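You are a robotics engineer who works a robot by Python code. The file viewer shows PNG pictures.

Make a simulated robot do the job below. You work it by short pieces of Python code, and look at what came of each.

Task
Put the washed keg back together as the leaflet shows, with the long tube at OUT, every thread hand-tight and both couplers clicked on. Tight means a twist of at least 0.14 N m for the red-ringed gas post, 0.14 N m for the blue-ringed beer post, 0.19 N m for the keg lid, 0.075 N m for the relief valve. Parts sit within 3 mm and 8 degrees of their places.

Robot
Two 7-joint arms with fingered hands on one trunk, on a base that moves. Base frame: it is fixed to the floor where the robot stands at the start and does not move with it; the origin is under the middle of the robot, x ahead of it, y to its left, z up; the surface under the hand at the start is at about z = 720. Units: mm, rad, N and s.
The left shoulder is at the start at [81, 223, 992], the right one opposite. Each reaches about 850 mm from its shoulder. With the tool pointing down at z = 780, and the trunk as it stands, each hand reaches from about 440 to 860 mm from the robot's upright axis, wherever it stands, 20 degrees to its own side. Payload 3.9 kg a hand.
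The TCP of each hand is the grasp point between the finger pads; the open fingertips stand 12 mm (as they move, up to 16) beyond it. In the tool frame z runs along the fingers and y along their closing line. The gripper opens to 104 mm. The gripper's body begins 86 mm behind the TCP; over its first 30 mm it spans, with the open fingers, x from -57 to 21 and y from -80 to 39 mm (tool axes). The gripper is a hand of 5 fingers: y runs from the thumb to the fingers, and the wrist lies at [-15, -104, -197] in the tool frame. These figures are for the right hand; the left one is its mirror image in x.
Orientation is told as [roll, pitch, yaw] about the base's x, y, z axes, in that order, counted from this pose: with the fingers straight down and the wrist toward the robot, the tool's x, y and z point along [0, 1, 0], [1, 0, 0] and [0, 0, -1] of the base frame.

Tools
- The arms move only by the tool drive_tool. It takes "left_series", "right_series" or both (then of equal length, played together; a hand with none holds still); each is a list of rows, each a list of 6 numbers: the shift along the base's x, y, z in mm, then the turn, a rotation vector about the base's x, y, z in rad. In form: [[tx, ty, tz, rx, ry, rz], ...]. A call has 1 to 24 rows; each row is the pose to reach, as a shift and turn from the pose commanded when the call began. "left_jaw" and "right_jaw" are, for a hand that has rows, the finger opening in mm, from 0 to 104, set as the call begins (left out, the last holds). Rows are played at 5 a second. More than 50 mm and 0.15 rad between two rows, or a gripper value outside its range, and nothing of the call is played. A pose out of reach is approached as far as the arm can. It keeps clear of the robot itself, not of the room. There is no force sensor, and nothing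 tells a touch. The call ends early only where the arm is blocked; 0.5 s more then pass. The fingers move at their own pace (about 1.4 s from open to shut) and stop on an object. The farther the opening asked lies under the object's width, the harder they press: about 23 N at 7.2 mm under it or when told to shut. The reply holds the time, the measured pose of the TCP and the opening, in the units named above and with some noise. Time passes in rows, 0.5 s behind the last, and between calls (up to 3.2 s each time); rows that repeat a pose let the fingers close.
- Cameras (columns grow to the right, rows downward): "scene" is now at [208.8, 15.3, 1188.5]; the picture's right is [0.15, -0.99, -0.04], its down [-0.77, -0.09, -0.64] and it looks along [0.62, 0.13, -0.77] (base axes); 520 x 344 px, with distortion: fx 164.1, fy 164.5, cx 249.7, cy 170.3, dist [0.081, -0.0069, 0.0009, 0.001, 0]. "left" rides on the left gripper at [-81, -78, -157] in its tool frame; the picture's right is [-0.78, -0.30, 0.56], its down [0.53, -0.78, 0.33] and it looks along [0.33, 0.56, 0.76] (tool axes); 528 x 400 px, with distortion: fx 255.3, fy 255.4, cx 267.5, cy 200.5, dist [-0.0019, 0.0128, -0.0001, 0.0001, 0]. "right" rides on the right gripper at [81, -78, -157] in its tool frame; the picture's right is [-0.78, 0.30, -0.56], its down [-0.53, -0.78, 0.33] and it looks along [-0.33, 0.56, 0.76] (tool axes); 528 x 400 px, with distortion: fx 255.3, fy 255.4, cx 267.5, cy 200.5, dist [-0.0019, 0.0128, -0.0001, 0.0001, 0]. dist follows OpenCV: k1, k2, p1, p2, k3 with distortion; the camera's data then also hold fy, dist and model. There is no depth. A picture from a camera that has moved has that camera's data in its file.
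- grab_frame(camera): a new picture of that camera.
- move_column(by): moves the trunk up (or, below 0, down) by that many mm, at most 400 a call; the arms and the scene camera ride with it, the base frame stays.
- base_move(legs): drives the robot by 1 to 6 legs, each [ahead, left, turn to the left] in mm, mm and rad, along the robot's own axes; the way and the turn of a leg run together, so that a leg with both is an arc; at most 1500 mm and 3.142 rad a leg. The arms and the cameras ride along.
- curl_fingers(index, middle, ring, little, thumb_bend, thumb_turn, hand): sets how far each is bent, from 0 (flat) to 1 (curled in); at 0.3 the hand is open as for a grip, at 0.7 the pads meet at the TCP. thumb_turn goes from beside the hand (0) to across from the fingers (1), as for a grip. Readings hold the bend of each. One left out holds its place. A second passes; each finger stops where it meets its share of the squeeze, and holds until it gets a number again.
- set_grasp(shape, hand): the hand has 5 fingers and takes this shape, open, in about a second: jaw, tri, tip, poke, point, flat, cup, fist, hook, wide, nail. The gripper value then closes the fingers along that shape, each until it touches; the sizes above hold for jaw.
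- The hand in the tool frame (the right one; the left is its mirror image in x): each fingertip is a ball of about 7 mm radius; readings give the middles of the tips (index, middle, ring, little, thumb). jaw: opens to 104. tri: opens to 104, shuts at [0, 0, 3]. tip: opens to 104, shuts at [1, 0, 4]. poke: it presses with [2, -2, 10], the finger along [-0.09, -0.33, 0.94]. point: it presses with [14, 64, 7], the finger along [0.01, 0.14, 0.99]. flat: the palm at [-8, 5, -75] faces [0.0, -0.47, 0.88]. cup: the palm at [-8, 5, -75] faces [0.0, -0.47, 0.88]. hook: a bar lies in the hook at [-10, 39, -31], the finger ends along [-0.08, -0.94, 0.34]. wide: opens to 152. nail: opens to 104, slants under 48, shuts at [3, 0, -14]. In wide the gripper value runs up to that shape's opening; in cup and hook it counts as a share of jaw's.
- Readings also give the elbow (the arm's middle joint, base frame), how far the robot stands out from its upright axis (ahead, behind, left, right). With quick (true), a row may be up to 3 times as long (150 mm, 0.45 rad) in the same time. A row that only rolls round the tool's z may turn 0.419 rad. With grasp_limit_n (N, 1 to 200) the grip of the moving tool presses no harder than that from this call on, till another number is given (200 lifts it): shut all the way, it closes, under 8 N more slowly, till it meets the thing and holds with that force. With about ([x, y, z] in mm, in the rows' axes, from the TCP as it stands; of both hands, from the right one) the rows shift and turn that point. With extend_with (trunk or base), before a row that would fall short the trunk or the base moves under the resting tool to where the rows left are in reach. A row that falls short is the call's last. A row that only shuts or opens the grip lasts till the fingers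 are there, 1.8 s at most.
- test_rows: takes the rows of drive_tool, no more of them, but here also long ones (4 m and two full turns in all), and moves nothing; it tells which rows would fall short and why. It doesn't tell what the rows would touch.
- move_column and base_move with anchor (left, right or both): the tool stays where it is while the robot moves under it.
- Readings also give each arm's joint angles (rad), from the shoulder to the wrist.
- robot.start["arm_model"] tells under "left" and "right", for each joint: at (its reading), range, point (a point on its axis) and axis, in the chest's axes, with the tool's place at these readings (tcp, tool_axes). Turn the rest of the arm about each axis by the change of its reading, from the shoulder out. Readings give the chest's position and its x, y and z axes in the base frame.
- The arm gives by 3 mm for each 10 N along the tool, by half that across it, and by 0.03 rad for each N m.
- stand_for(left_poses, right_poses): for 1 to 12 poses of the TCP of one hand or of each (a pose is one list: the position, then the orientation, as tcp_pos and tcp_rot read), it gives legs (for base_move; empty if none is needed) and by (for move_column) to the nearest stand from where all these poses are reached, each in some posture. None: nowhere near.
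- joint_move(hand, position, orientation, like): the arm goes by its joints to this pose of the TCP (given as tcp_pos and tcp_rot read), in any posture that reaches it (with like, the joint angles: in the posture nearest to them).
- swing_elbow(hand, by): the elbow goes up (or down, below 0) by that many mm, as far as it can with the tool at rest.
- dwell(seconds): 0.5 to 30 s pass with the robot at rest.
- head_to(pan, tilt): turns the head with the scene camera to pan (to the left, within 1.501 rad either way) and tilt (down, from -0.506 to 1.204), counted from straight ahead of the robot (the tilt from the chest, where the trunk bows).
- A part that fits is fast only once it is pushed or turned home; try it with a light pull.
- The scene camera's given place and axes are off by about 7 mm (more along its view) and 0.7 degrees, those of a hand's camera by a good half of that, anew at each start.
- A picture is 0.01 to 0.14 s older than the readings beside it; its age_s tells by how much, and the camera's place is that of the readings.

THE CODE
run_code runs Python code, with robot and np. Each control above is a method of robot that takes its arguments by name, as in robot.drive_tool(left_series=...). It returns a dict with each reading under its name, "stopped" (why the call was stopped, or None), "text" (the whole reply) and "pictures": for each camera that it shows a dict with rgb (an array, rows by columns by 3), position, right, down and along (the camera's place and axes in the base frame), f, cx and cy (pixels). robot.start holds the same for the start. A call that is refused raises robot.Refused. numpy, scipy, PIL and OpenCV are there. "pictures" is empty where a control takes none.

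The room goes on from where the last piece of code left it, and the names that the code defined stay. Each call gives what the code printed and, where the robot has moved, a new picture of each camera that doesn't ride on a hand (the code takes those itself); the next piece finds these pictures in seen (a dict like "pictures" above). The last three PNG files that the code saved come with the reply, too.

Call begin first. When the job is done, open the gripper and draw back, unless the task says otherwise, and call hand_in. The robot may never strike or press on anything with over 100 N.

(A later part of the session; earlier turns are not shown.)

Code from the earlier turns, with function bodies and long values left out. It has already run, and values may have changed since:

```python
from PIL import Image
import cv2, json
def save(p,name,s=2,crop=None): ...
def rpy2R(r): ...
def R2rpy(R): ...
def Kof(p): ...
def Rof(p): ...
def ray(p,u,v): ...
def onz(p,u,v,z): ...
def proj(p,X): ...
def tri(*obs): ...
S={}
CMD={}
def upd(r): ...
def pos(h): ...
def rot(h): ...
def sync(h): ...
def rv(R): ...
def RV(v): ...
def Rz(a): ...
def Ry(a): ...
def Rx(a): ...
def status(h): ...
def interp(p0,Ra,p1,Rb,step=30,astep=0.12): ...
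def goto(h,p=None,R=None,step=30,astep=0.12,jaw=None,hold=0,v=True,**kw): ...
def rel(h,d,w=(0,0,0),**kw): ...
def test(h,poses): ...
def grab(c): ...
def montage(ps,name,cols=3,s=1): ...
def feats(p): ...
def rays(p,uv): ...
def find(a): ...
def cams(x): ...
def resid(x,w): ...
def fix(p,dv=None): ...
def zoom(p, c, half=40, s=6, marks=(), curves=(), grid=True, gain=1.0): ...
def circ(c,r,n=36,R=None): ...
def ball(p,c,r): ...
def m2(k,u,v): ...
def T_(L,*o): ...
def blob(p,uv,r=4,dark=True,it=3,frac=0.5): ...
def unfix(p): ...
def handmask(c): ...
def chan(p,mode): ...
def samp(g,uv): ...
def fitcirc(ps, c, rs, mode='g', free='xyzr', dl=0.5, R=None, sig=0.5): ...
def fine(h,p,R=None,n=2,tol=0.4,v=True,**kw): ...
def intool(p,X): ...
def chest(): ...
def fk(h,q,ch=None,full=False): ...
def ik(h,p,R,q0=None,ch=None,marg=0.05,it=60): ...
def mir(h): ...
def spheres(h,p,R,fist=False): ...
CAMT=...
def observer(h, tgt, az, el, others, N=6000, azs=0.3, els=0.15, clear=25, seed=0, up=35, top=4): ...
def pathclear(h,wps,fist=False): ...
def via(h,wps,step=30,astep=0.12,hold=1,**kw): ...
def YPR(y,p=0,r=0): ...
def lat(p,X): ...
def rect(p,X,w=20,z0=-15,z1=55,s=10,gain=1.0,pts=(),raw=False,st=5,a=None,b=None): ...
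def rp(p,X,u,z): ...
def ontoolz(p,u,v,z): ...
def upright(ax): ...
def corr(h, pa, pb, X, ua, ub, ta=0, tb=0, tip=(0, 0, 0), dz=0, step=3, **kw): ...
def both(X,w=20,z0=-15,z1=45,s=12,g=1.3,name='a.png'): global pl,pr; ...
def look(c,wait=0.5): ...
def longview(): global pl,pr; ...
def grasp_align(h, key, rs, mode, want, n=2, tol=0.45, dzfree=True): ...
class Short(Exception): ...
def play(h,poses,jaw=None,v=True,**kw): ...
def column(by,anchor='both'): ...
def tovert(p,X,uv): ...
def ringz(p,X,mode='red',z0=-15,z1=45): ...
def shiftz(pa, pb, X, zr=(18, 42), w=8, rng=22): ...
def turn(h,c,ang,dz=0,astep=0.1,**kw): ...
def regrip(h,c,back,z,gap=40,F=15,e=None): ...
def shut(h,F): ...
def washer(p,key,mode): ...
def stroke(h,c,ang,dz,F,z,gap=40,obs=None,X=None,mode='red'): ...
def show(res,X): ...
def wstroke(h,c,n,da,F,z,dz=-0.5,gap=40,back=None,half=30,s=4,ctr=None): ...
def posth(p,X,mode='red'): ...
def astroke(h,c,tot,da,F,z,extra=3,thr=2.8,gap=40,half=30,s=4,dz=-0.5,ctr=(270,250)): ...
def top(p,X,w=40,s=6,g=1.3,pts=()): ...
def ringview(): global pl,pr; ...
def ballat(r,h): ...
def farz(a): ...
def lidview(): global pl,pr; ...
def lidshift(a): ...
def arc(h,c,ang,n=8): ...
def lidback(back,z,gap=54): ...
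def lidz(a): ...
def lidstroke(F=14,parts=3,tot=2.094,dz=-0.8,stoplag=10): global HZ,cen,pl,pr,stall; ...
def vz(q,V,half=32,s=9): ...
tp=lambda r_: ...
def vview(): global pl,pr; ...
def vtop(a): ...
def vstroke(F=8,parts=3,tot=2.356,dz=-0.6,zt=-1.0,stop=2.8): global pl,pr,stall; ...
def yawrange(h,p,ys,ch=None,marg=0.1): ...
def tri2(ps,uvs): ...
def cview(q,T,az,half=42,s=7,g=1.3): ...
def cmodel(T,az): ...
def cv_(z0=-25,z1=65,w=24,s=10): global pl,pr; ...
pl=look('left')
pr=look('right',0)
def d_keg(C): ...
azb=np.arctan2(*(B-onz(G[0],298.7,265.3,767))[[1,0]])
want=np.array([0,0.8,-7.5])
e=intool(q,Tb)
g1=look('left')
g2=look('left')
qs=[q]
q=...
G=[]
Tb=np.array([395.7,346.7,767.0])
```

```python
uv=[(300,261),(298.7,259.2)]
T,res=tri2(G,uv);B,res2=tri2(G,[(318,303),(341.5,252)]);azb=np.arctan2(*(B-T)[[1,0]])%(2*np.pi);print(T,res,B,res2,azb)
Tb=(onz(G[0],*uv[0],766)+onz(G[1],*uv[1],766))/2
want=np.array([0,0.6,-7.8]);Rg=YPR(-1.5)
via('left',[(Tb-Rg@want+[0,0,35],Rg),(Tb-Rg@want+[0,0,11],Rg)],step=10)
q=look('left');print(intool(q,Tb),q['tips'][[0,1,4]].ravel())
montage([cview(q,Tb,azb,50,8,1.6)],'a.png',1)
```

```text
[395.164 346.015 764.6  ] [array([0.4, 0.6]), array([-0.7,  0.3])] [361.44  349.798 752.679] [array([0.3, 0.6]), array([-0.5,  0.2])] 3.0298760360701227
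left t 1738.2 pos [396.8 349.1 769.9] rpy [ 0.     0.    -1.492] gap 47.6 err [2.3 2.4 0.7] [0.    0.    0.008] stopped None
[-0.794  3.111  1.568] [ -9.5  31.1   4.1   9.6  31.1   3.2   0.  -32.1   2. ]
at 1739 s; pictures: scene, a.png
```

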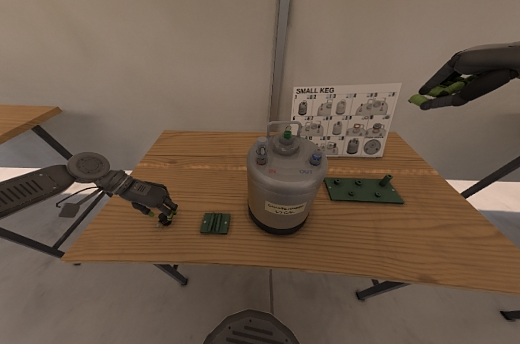

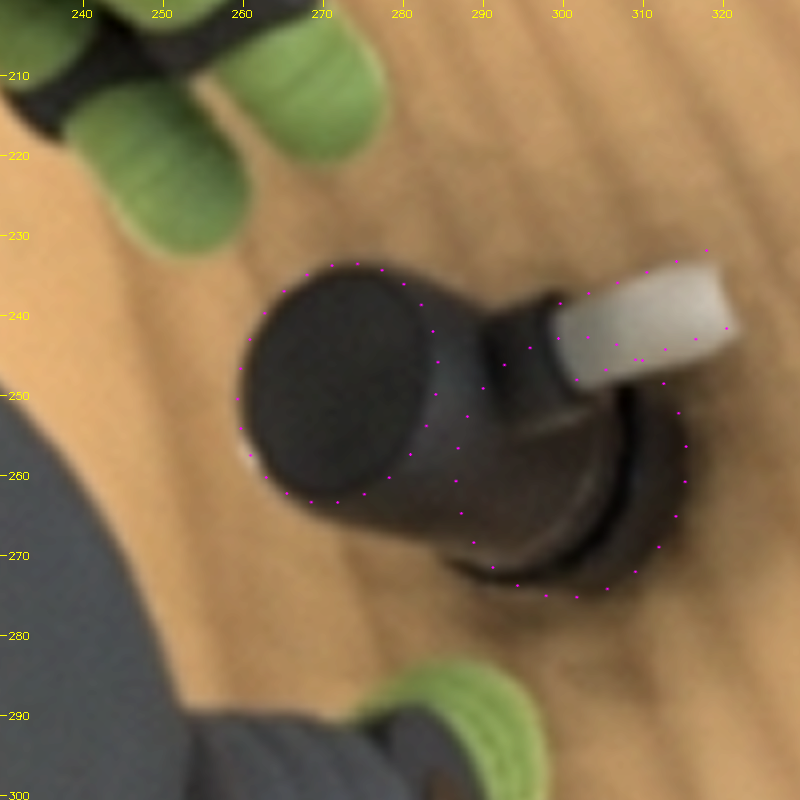

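```python
e=intool(q,Tb);rel('left',q['R']@(e-want)*[0.85,0.85,0.95],step=6,hold=1,v=False)
rel('left',[0,0,0],jaw=32,hold=2,v=False)
shut('left',14);g1=look('left');status('left');print(g1['tips'][[0,1,4]].ravel(),intool(g1,Tb))
rel('left',[0,0,30],step=6,hold=1,v=False);g2=look('left')
montage([cview(g1,Tb,azb,50,7,1.6),zoom(g2,proj(g1,Tb-[0,0,12]),50,7,gain=1.6)],'a.png',2)
assert 13<S['left_finger_gap']<24
via('left',[([400,320,950],YPR(-1.4)),([430,230,1050],YPR(-1.25))])
column(160)
via('left',[([430,200,1110],YPR(-1.25))])
POUT=np.array([488,-101,1013.6]);Rk=YPR(-1.23)
obs=observer('right',POUT-[0,0,12],-1.9,0.2,[(POUT+[0,0,z],Rk) for z in (15,70)],clear=28,up=55,N=9000)
```

```text
left t 1743.6 pos [396.2 345.8 759.5] rpy [ 0.     0.    -1.492] gap 17.0 err [ 2.2  1.3 -0.8] [0.    0.    0.008] stopped None
[ -9.   14.6   3.6   9.2  15.    4.8   0.3 -16.7   3.2] [-0.445 -0.941 -5.775]
left t 1748.3 pos [ 427.5  232.3 1046.4] rpy [-0.002 -0.005 -1.247] gap 17.2 err [-2.5  2.3 -3.6] [-0.005  0.     0.003] stopped None
column None [-330.0, 62.0] [ 429.6  231.5 1044.9] [ 557.8 -278.2 1078.4]
left t 1752.4 pos [ 430.5  200.6 1110.5] rpy [ 0.007  0.005 -1.248] gap 17.1 err [0.5 0.6 0.5] [ 0.007 -0.005  0.002] stopped None
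[ 593. -163. 1026.] [ 0.82 -0.99 -0.02] d 157 az -2.09 el 0.28 clear 29 elbow [ 165. -427. 1001.]
[ 594. -160. 1004.] [ 0.36 -1.04  0.53] d 155 az -2.05 el 0.16 clear 36 elbow [ 157. -393.  968.]
[ 600. -155. 1023.] [ 0.69 -1.12  0.39] d 173 az -1.85 el 0.16 clear 40 elbow [ 197. -387.  993.]
[ 620. -150. 1020.] [ 1.36 -0.77 -0.27] d 177 az -1.67 el 0.33 clear 42 elbow [ 242. -402. 1056.]
at 1752 s; pictures: scene, a.png
```

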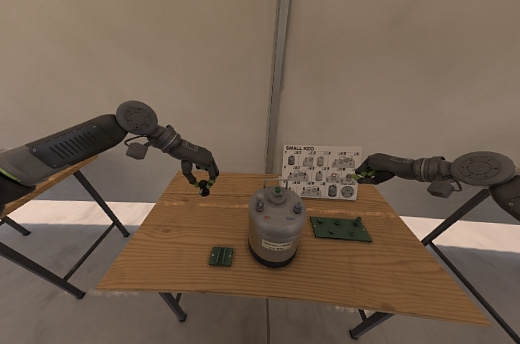

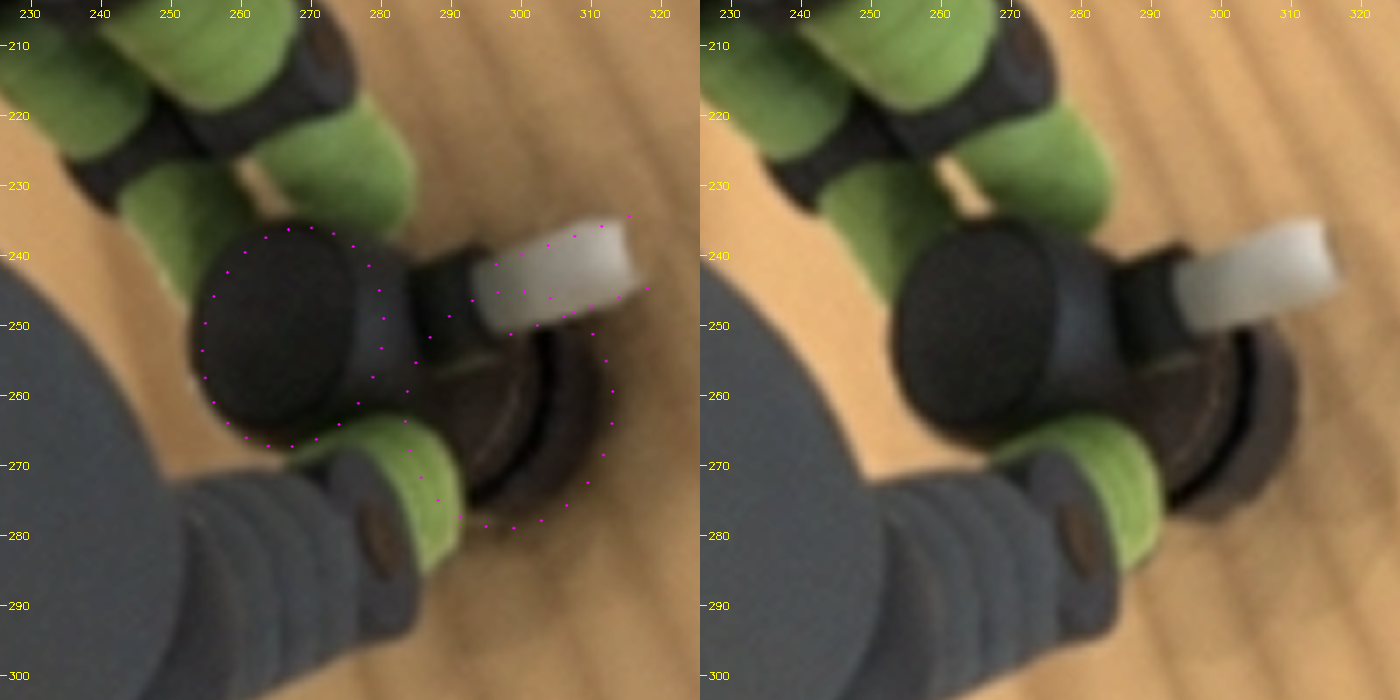

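```python
OB=obs[2];C=OB[0]+OB[1]@CAMT['right'][0];d=C-POUT;d[2]=0;d/=np.linalg.norm(d)
Cn=C+30*d+[0,0,8];Rn=Rz(0.12)@OB[1];OB2=(Cn-Rn@CAMT['right'][0],Rn);print(OB2[0])
wpR=[([585,-230,1050],YPR(0.8,-0.8,0.25)),OB2]
assert pathclear('right',wpR,True)>20;via('right',wpR)
X=POUT.copy()
wpL=[([440,20,1115],Rk),(POUT+[0,0,100],Rk),(POUT+[0,0,38.5+18],Rk)]
test('left',wpL)
if pathclear('left',wpL)>15: via('left',wpL,step=20)
cv_();print(lat(pl,X),lat(pr,X),S['left_elbow'])
Image.fromarray(np.hstack([pl['rgb'],pr['rgb']])).save('b.png')
```

```text
[ 577.046 -165.711 1030.846]
clear keg 55 other 340
right t 1754.4 pos [ 574.3 -166.6 1031.5] rpy [ 0.401 -1.128  0.787] gap 0.1 err [-2.7 -0.9  0.7] [ 0.008  0.002 -0.012] stopped None
every row is in reach
left fingertips at the last pose, as now bent (base frame): [[485.0, -117.0, 1068.0], [500.0, -111.0, 1068.0], [509.0, -88.0, 1138.0], [520.0, -83.0, 1142.0], [482.0, -84.0, 1069.0]]
clear keg 57 other 47
left t 1759.9 pos [ 486.8 -101.6 1073.2] rpy [ 0.004  0.007 -1.229] gap 17.5 err [-1.2 -0.6  3.1] [ 0.008 -0.001  0.001] stopped None
[ 486.003 -100.646 1074.779] [ 488.  -101.  1070.1]
[-0.384 -0.923  0.   ] [ 0.962 -0.273  0.   ] [333.7, 274.7, 1245.8]
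at 1760 s; pictures: scene, a.png, b.png
```

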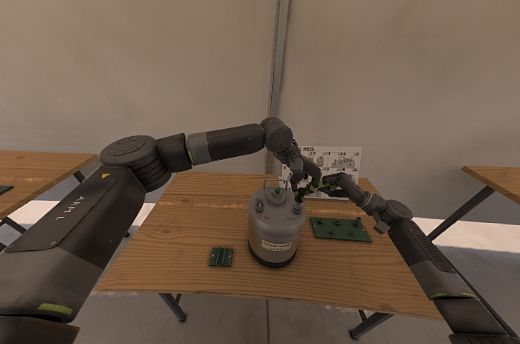

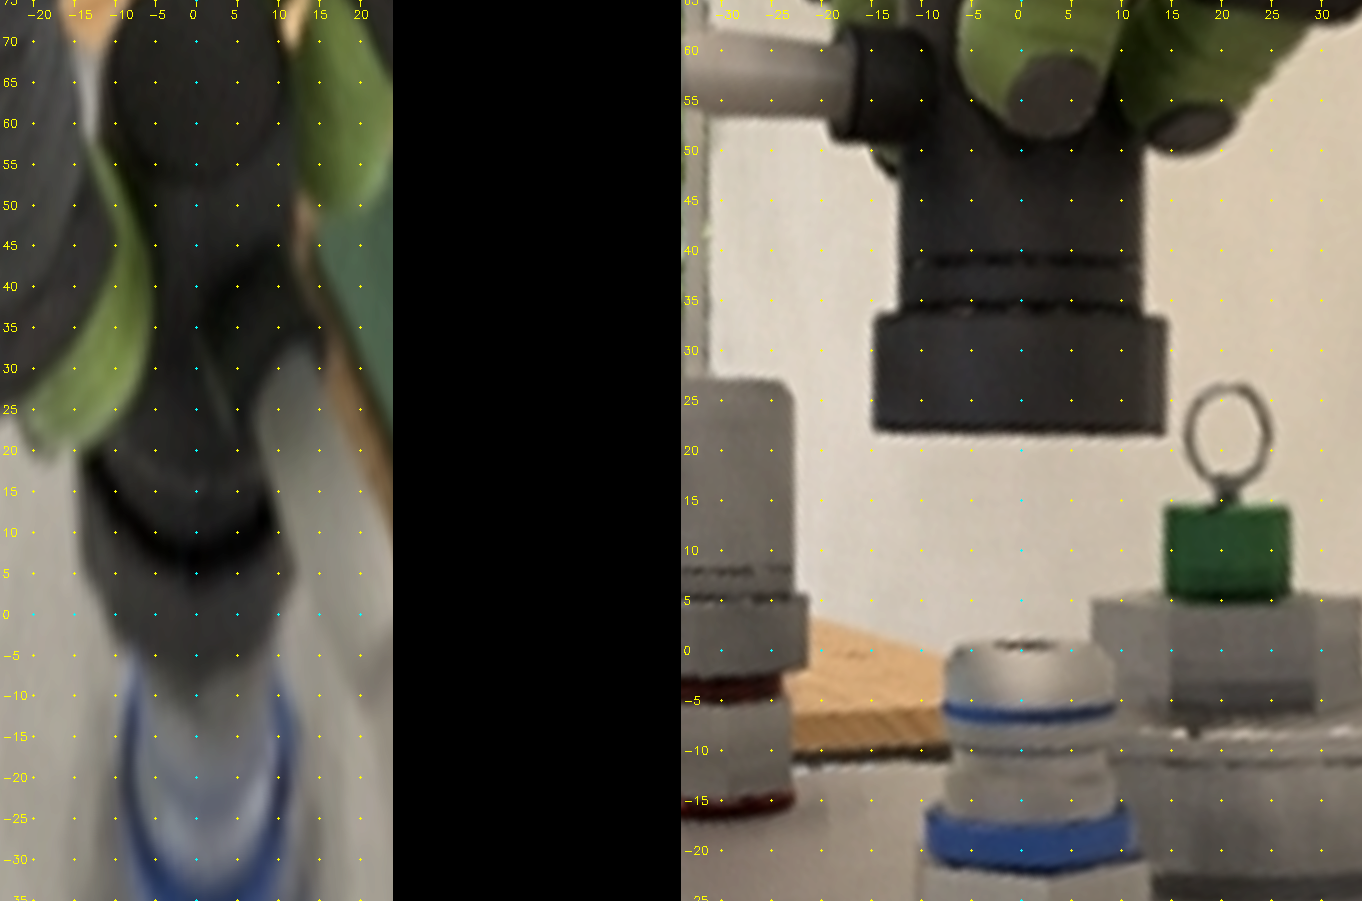

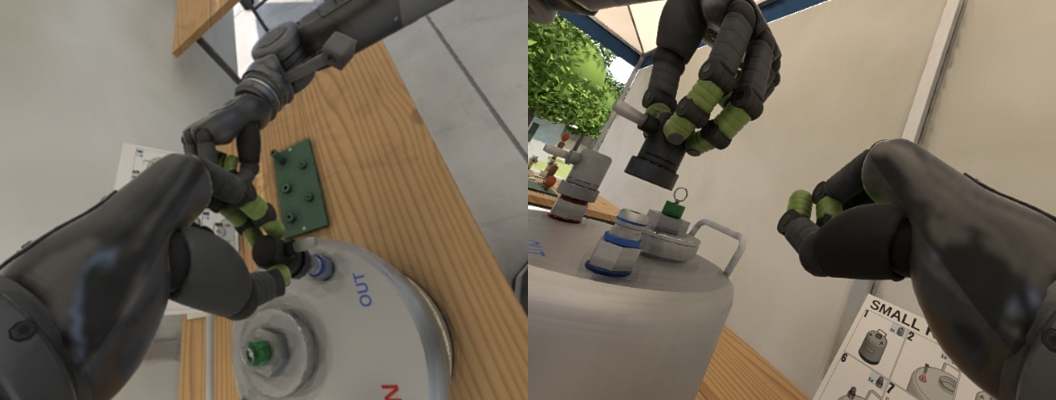

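```python
corr('left',pl,pr,X,-2.5,-0.8,0.01,0.008,tip=(0,0,38.5),dz=-17.5,step=4)
cv_(-25,55,22,11)
Tc=pl['tcp']+pl['R']@np.array([0.5,0.2,-8.5])
montage([cview(pl,Tc,3.255,45,7,1.6)],'b.png',1)
```

```text
shift [ 0.057 -2.731] turn [-0.013 -0.005  0.   ]
left t 1761.9 pos [ 487.3 -102.1 1053.7] rpy [ 0.009 -0.006 -1.227] gap 17.5 err [-0.6  1.1  1.1] [ 0.01  -0.006  0.003] stopped None
[ 487.659 -101.328 1055.018] [ 487.876 -103.239 1052.596]
at 1762 s; pictures: scene, a.png, b.png
```

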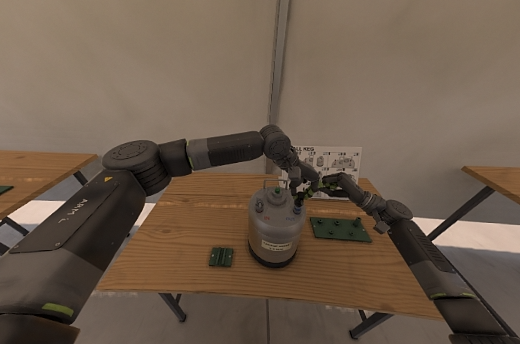

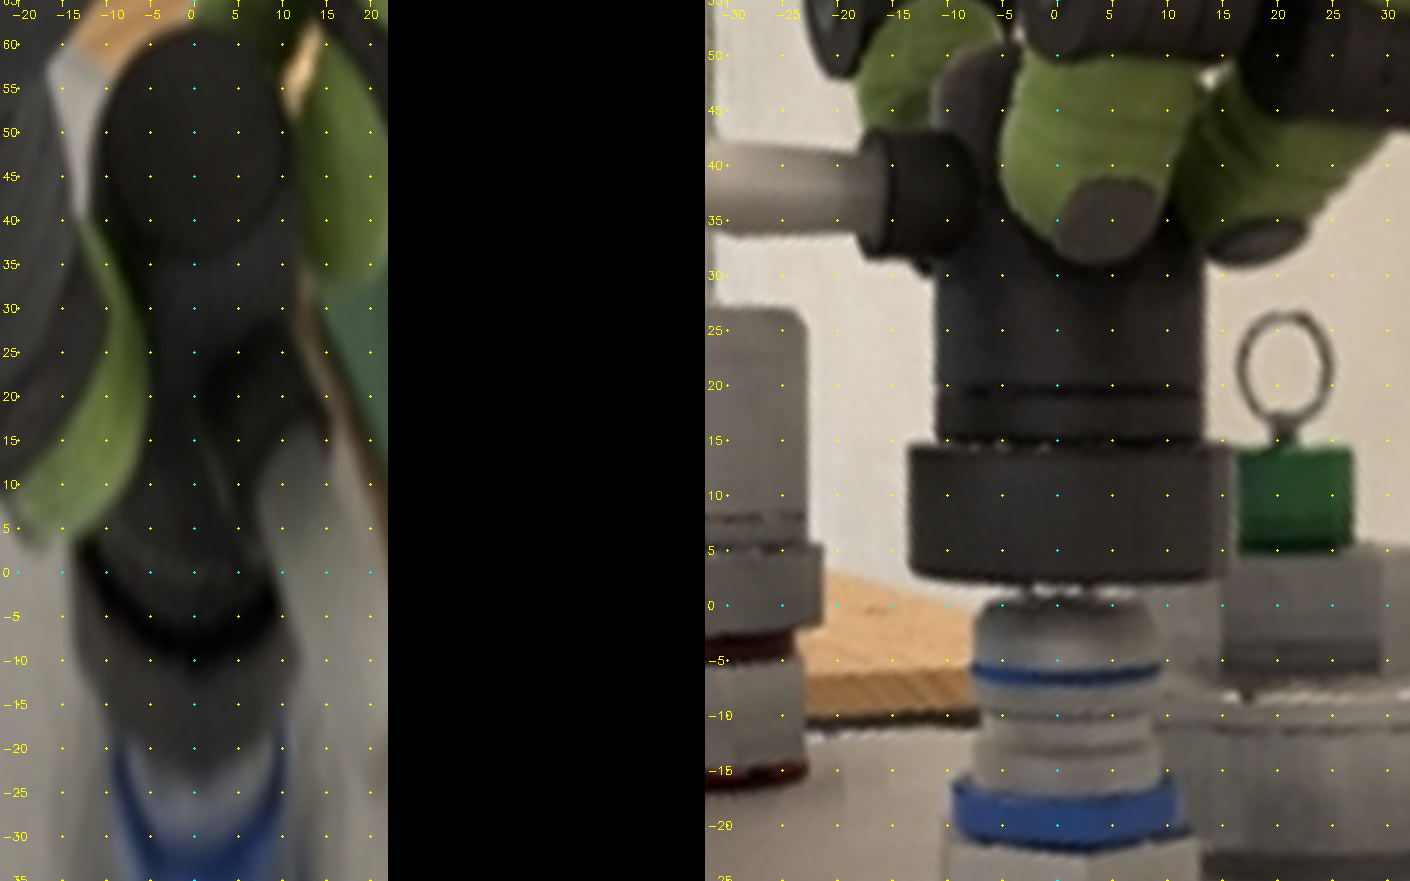

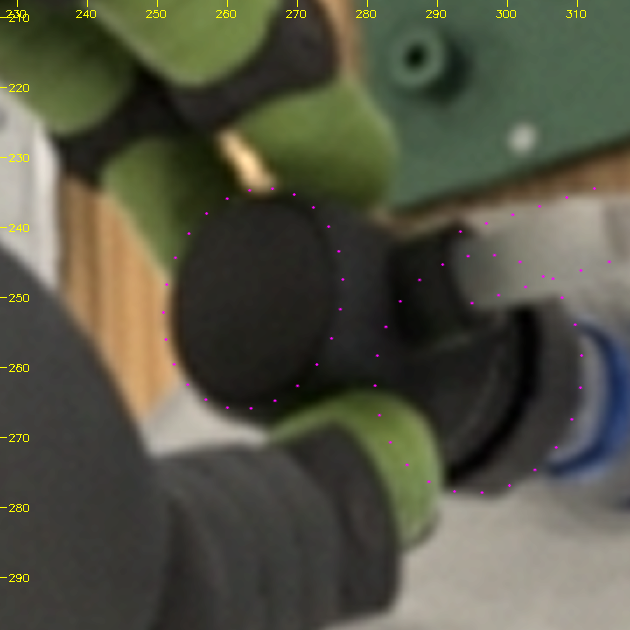

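```python
turn('left',CMD['left'][0][:2],0.02,0,v=False)
corr('left',pl,pr,X,-1.3,0.35,0,0,tip=(0,0,38.5),dz=-10.5,step=1.5)
cv_(-35,45,22,11)
```

```text
shift [-0.682 -1.123] turn [-0.  0.  0.]
left t 1764.8 pos [ 487.1 -103.5 1043.3] rpy [ 0.01  -0.005 -1.207] gap 18.2 err [-0.1  0.9  1.2] [ 0.012 -0.006  0.003] stopped None
[ 486.677 -102.116 1042.572] [ 487.194 -104.362 1042.096]
at 1765 s; pictures: scene, a.png
```

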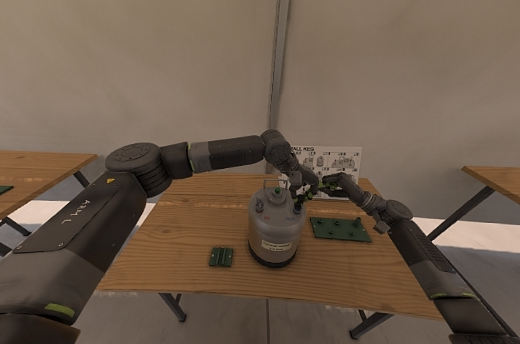

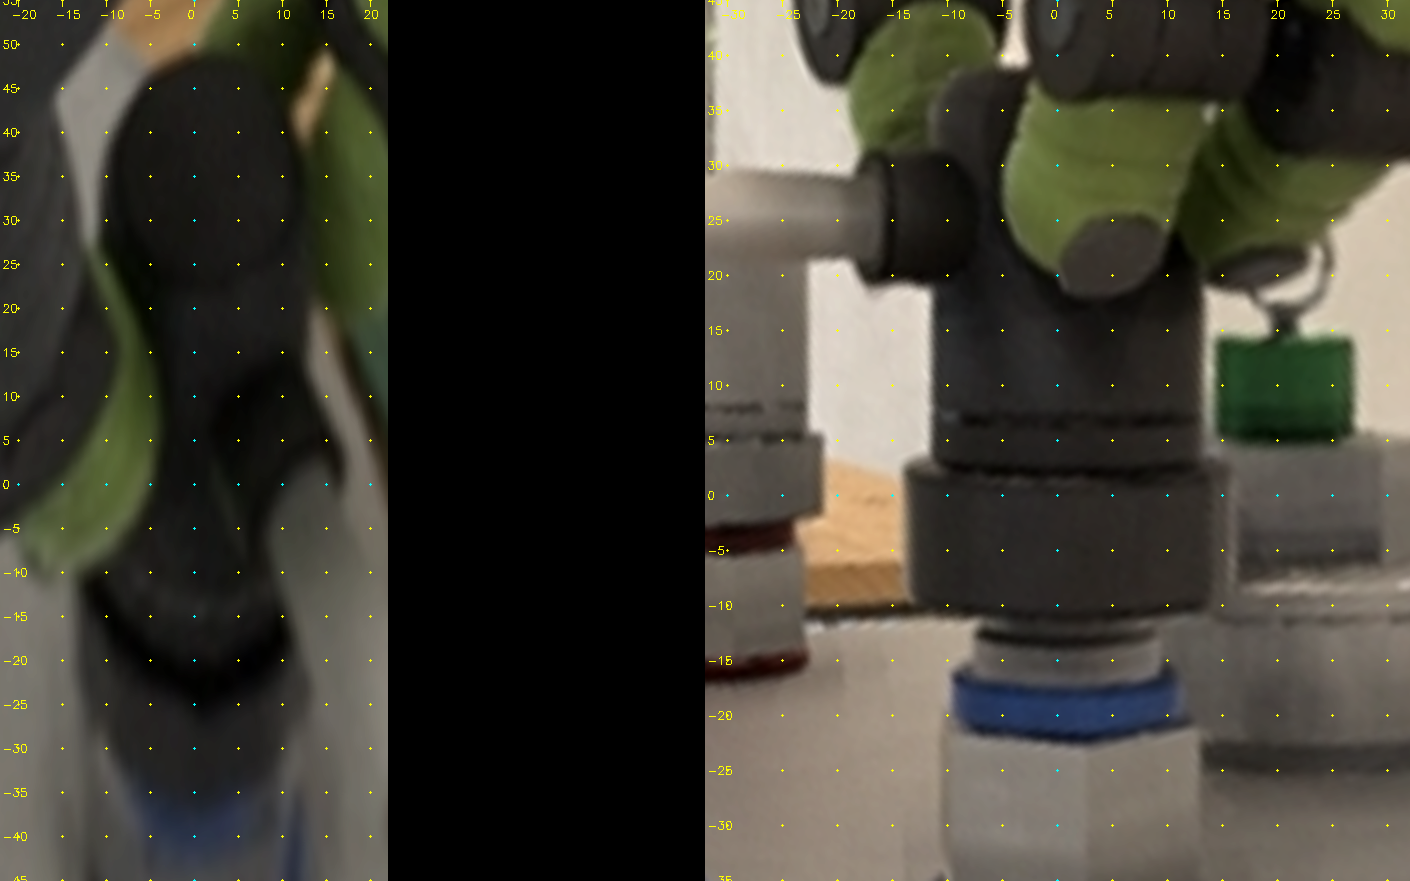

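```python
rel('left',[0,0,0],jaw=0,hold=2,grasp_limit_n=23,v=False)
ims=[]
for dz in (-5,-4,-2.5,-2.5):
    rel('left',[0,0,dz],step=1,hold=1,v=False);pl=look('left');pr=look('right',0)
    print(pl['tcp'].round(1),CMD['left'][0].round(1),pl['tips'][[0,1,4]].ravel())
    ims.append(rect(pr,X,22,-35,42,10,1.25))
montage(ims,'a.png',4)
```

```text
[ 485.8 -102.7 1039.9] [ 487.2 -104.4 1037.1] [ -8.3  13.9   4.3   9.7  14.4   3.8   0.  -17.    3.4]
[ 486.4 -103.2 1035.4] [ 487.2 -104.4 1033.1] [ -7.2  13.7   3.    9.7  13.7   4.2   0.6 -17.2   3. ]
[ 486.4 -103.1 1035.4] [ 487.2 -104.4 1030.6] [ -8.3  13.5   3.1  10.1  12.3   3.1   0.6 -17.2   3. ]
[ 487.1 -101.4 1037. ] [ 487.2 -104.4 1028.1] [ -8.3  13.5   3.1  10.1  12.3   3.1   0.6 -17.2   3. ]
at 1773 s; pictures: scene, a.png
```

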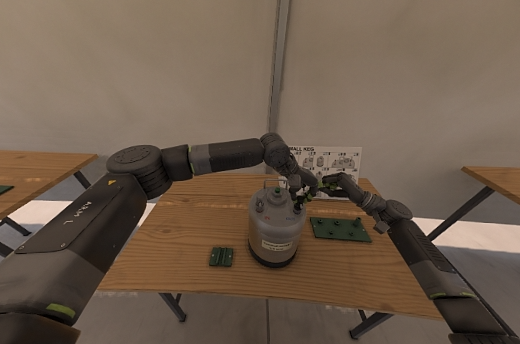

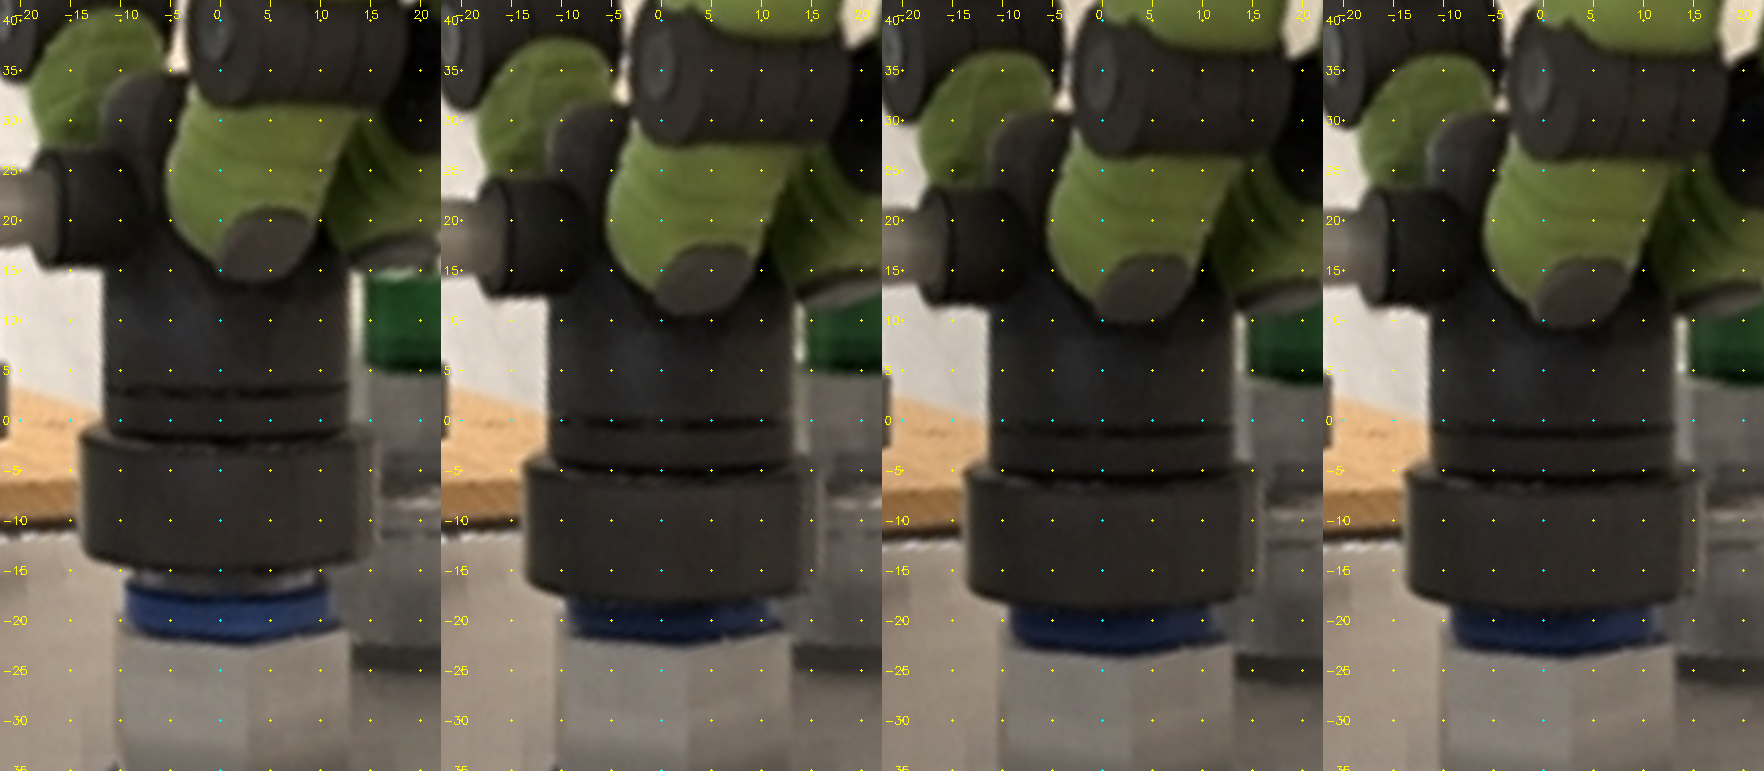

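```python
rel('left',[0,0,6.8],step=2,hold=1,v=False)
rel('left',[0,0,0],jaw=0,hold=3,grasp_limit_n=2,v=False)
pl=look('left');pr=look('right',0);ims=[rect(pr,X,26,-35,42,11,1.25)];print(pl['tcp'].round(1),CMD['left'][0].round(1),pl['tips'][[0,1,4]].ravel())
for dz in (2.5,2.5):
    rel('left',[0,0,dz],step=1,hold=1,v=False);pl=look('left');pr=look('right',0)
    print(pl['tcp'].round(1),CMD['left'][0].round(1),pl['tips'][[0,1,4]].ravel())
    ims.append(rect(pr,X,26,-35,42,11,1.25))
montage(ims,'a.png',3)
```

```text
[ 486.5 -102.  1037.6] [ 487.2 -104.4 1034.9] [ -8.2  14.    3.7   9.1  14.    3.7   0.  -18.9   2.2]
[ 486.5 -102.3 1037.5] [ 487.2 -104.4 1037.4] [ -9.   14.9   4.4   9.1  14.7   4.4   0.  -18.9   2.2]
[ 487.9 -103.5 1040.4] [ 487.2 -104.4 1039.9] [ -8.9  15.    3.    9.1  14.7   4.4  -0.2 -19.8   4. ]
at 1779 s; pictures: scene, a.png
```

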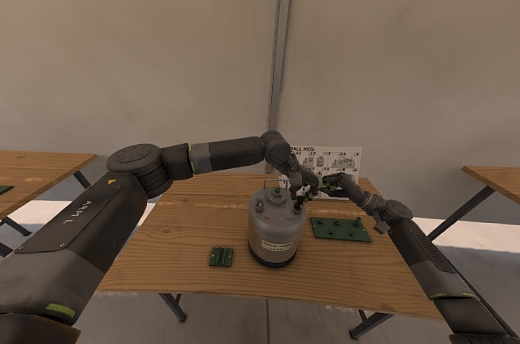

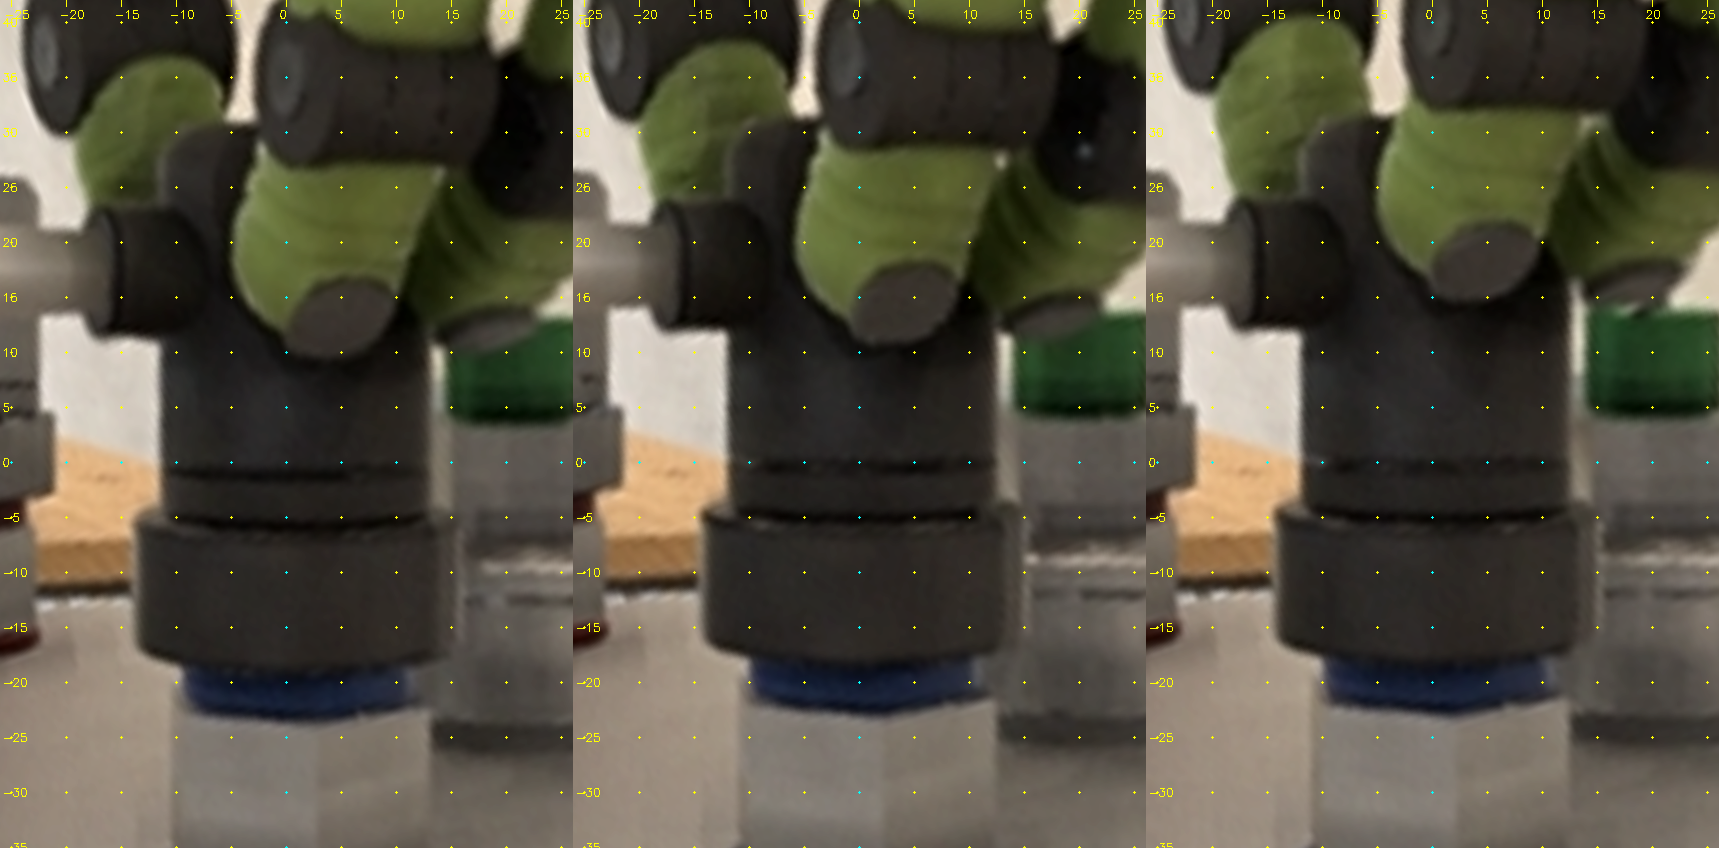

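```python
rel('left',[0,0,0],jaw=44,hold=3,v=False)
rel('left',[0,0,60],step=10,hold=1,v=False)
pr=look('right')
wpL=[([490,-40,1130],YPR(-1.1)),([560,20,1140],YPR(-0.9))]
pathclear('left',wpL);via('left',wpL)
pl=look('left');pr=look('right',0)
montage([rect(pr,X,65,-50,45,8,1.25)],'a.png',1)
montage([top(pl,[505,-32,1030],125,3.6,1.2),cv2.resize(pl['rgb'],(1056,800),interpolation=cv2.INTER_CUBIC)[:, 100:1000]],'b.png',2)
```

```text
clear keg 75 other 77
left t 1785.0 pos [ 557.9   20.2 1140.4] rpy [ 0.008  0.003 -0.899] gap 43.8 err [-2.1  0.2  0.4] [ 0.007 -0.004  0.001] stopped None
at 1785 s; pictures: scene, a.png, b.png
```

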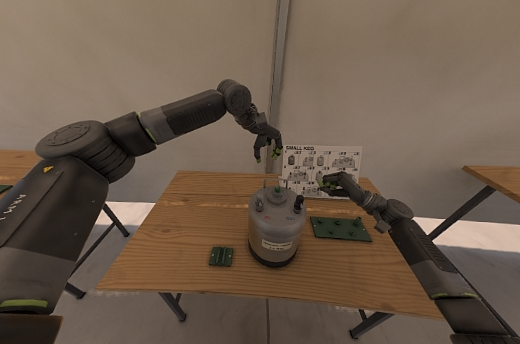

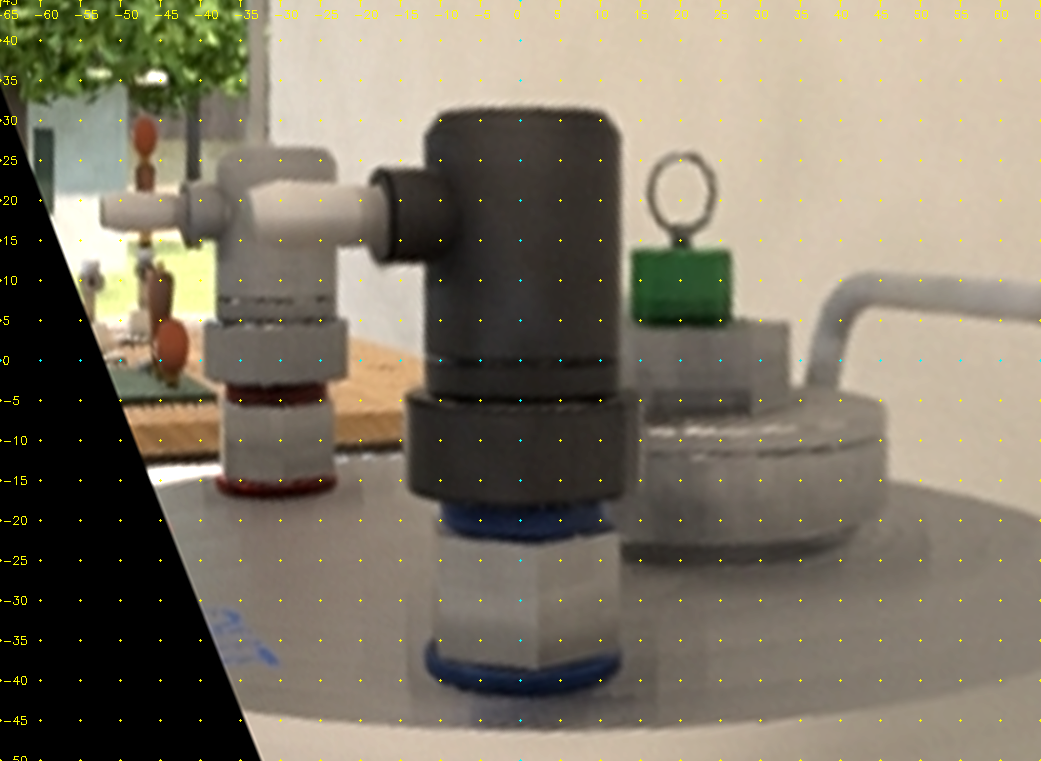

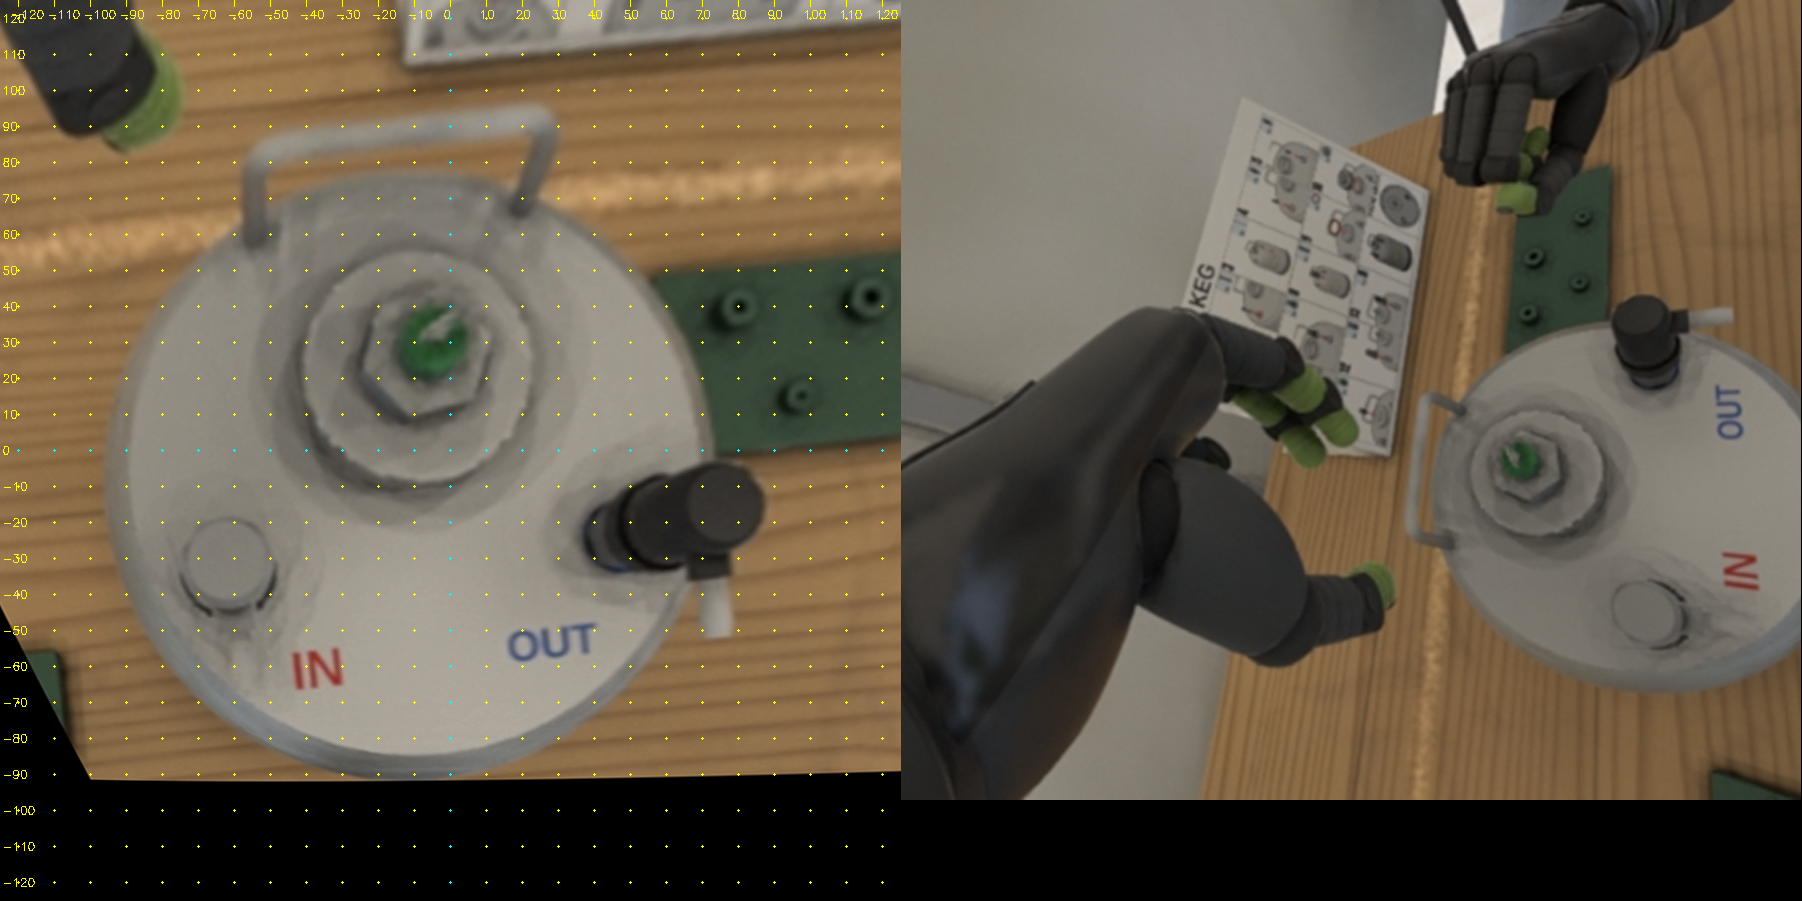

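```python
wpL=[([470,300,1100],YPR(-0.5))];pathclear('left',wpL);via('left',wpL)
wpR=[([570,-260,1060],YPR(0.75,-0.8,0.25)),([480,-370,1080],YPR(0.5,-0.1,0))];pathclear('right',wpR,True);via('right',wpR)
upd(robot.set_grasp(shape='jaw',hand='left'));upd(robot.set_grasp(shape='jaw',hand='right'))
upd(robot.dwell(seconds=2))
status('left');status('right')
s=robot.grab_frame(camera='scene')['pictures']['scene']['rgb']
Image.fromarray(s[130:320,90:470]).resize((1520,760),Image.LANCZOS).save('a.png')
pl=look('left');pr=look('right',0);Image.fromarray(np.hstack([pl['rgb'],pr['rgb']])).save('b.png')
```

```text
clear keg 93 other 183
left t 1788.8 pos [ 469.2  299.2 1105.2] rpy [ 0.008  0.006 -0.496] gap 43.8 err [-0.8 -0.8  5.2] [0.01  0.001 0.004] stopped None
clear keg 71 other 452
right t 1791.5 pos [ 479.7 -372.1 1080.3] rpy [-0.004 -0.104  0.495] gap 0.1 err [-0.3 -2.1  0.3] [-0.002 -0.005 -0.005] stopped None
left t 1795.3 pos [ 470.   297.3 1105.7] rpy [ 0.008  0.006 -0.497] gap 96.2 err [ 0.  -2.7  5.7] [0.01  0.001 0.003] stopped None
right t 1795.3 pos [ 480.1 -371.8 1080.3] rpy [-0.004 -0.105  0.497] gap 95.7 err [ 0.1 -1.8  0.3] [-0.001 -0.006 -0.003] stopped None
at 1796 s; pictures: scene, a.png, b.png
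```

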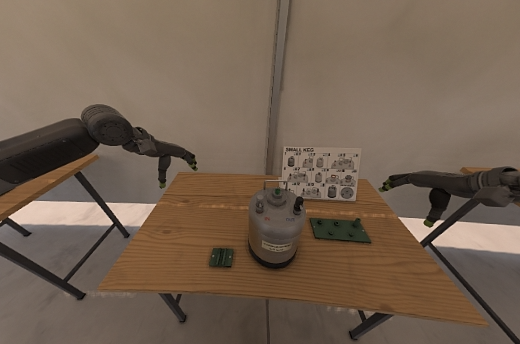

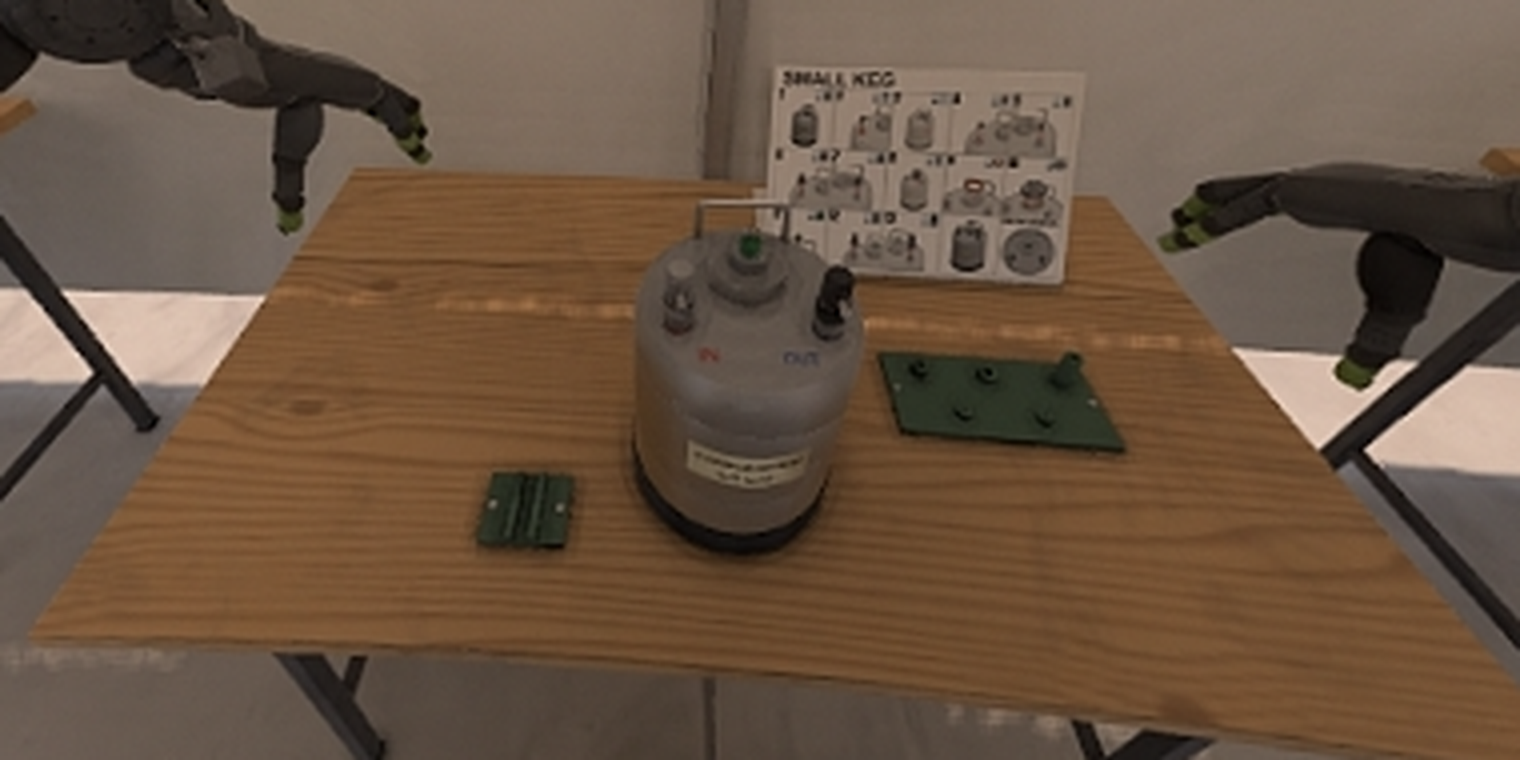

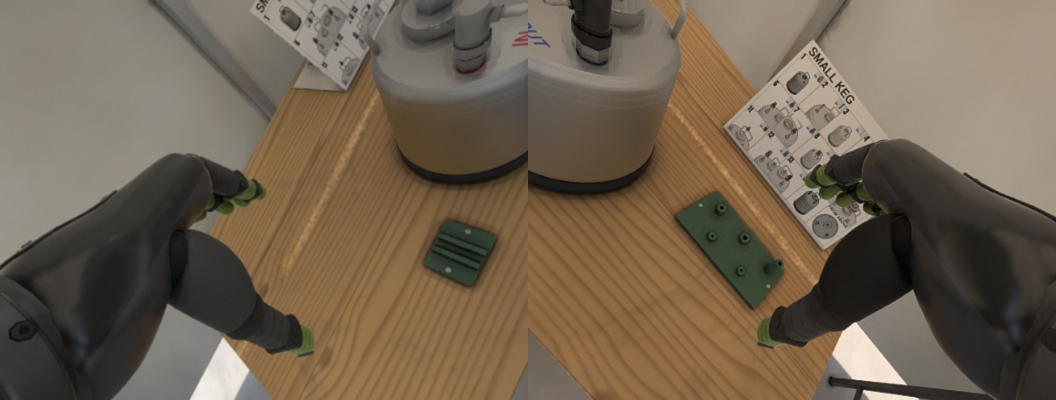

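Request:
hand_in()

```text
Handed in.
```

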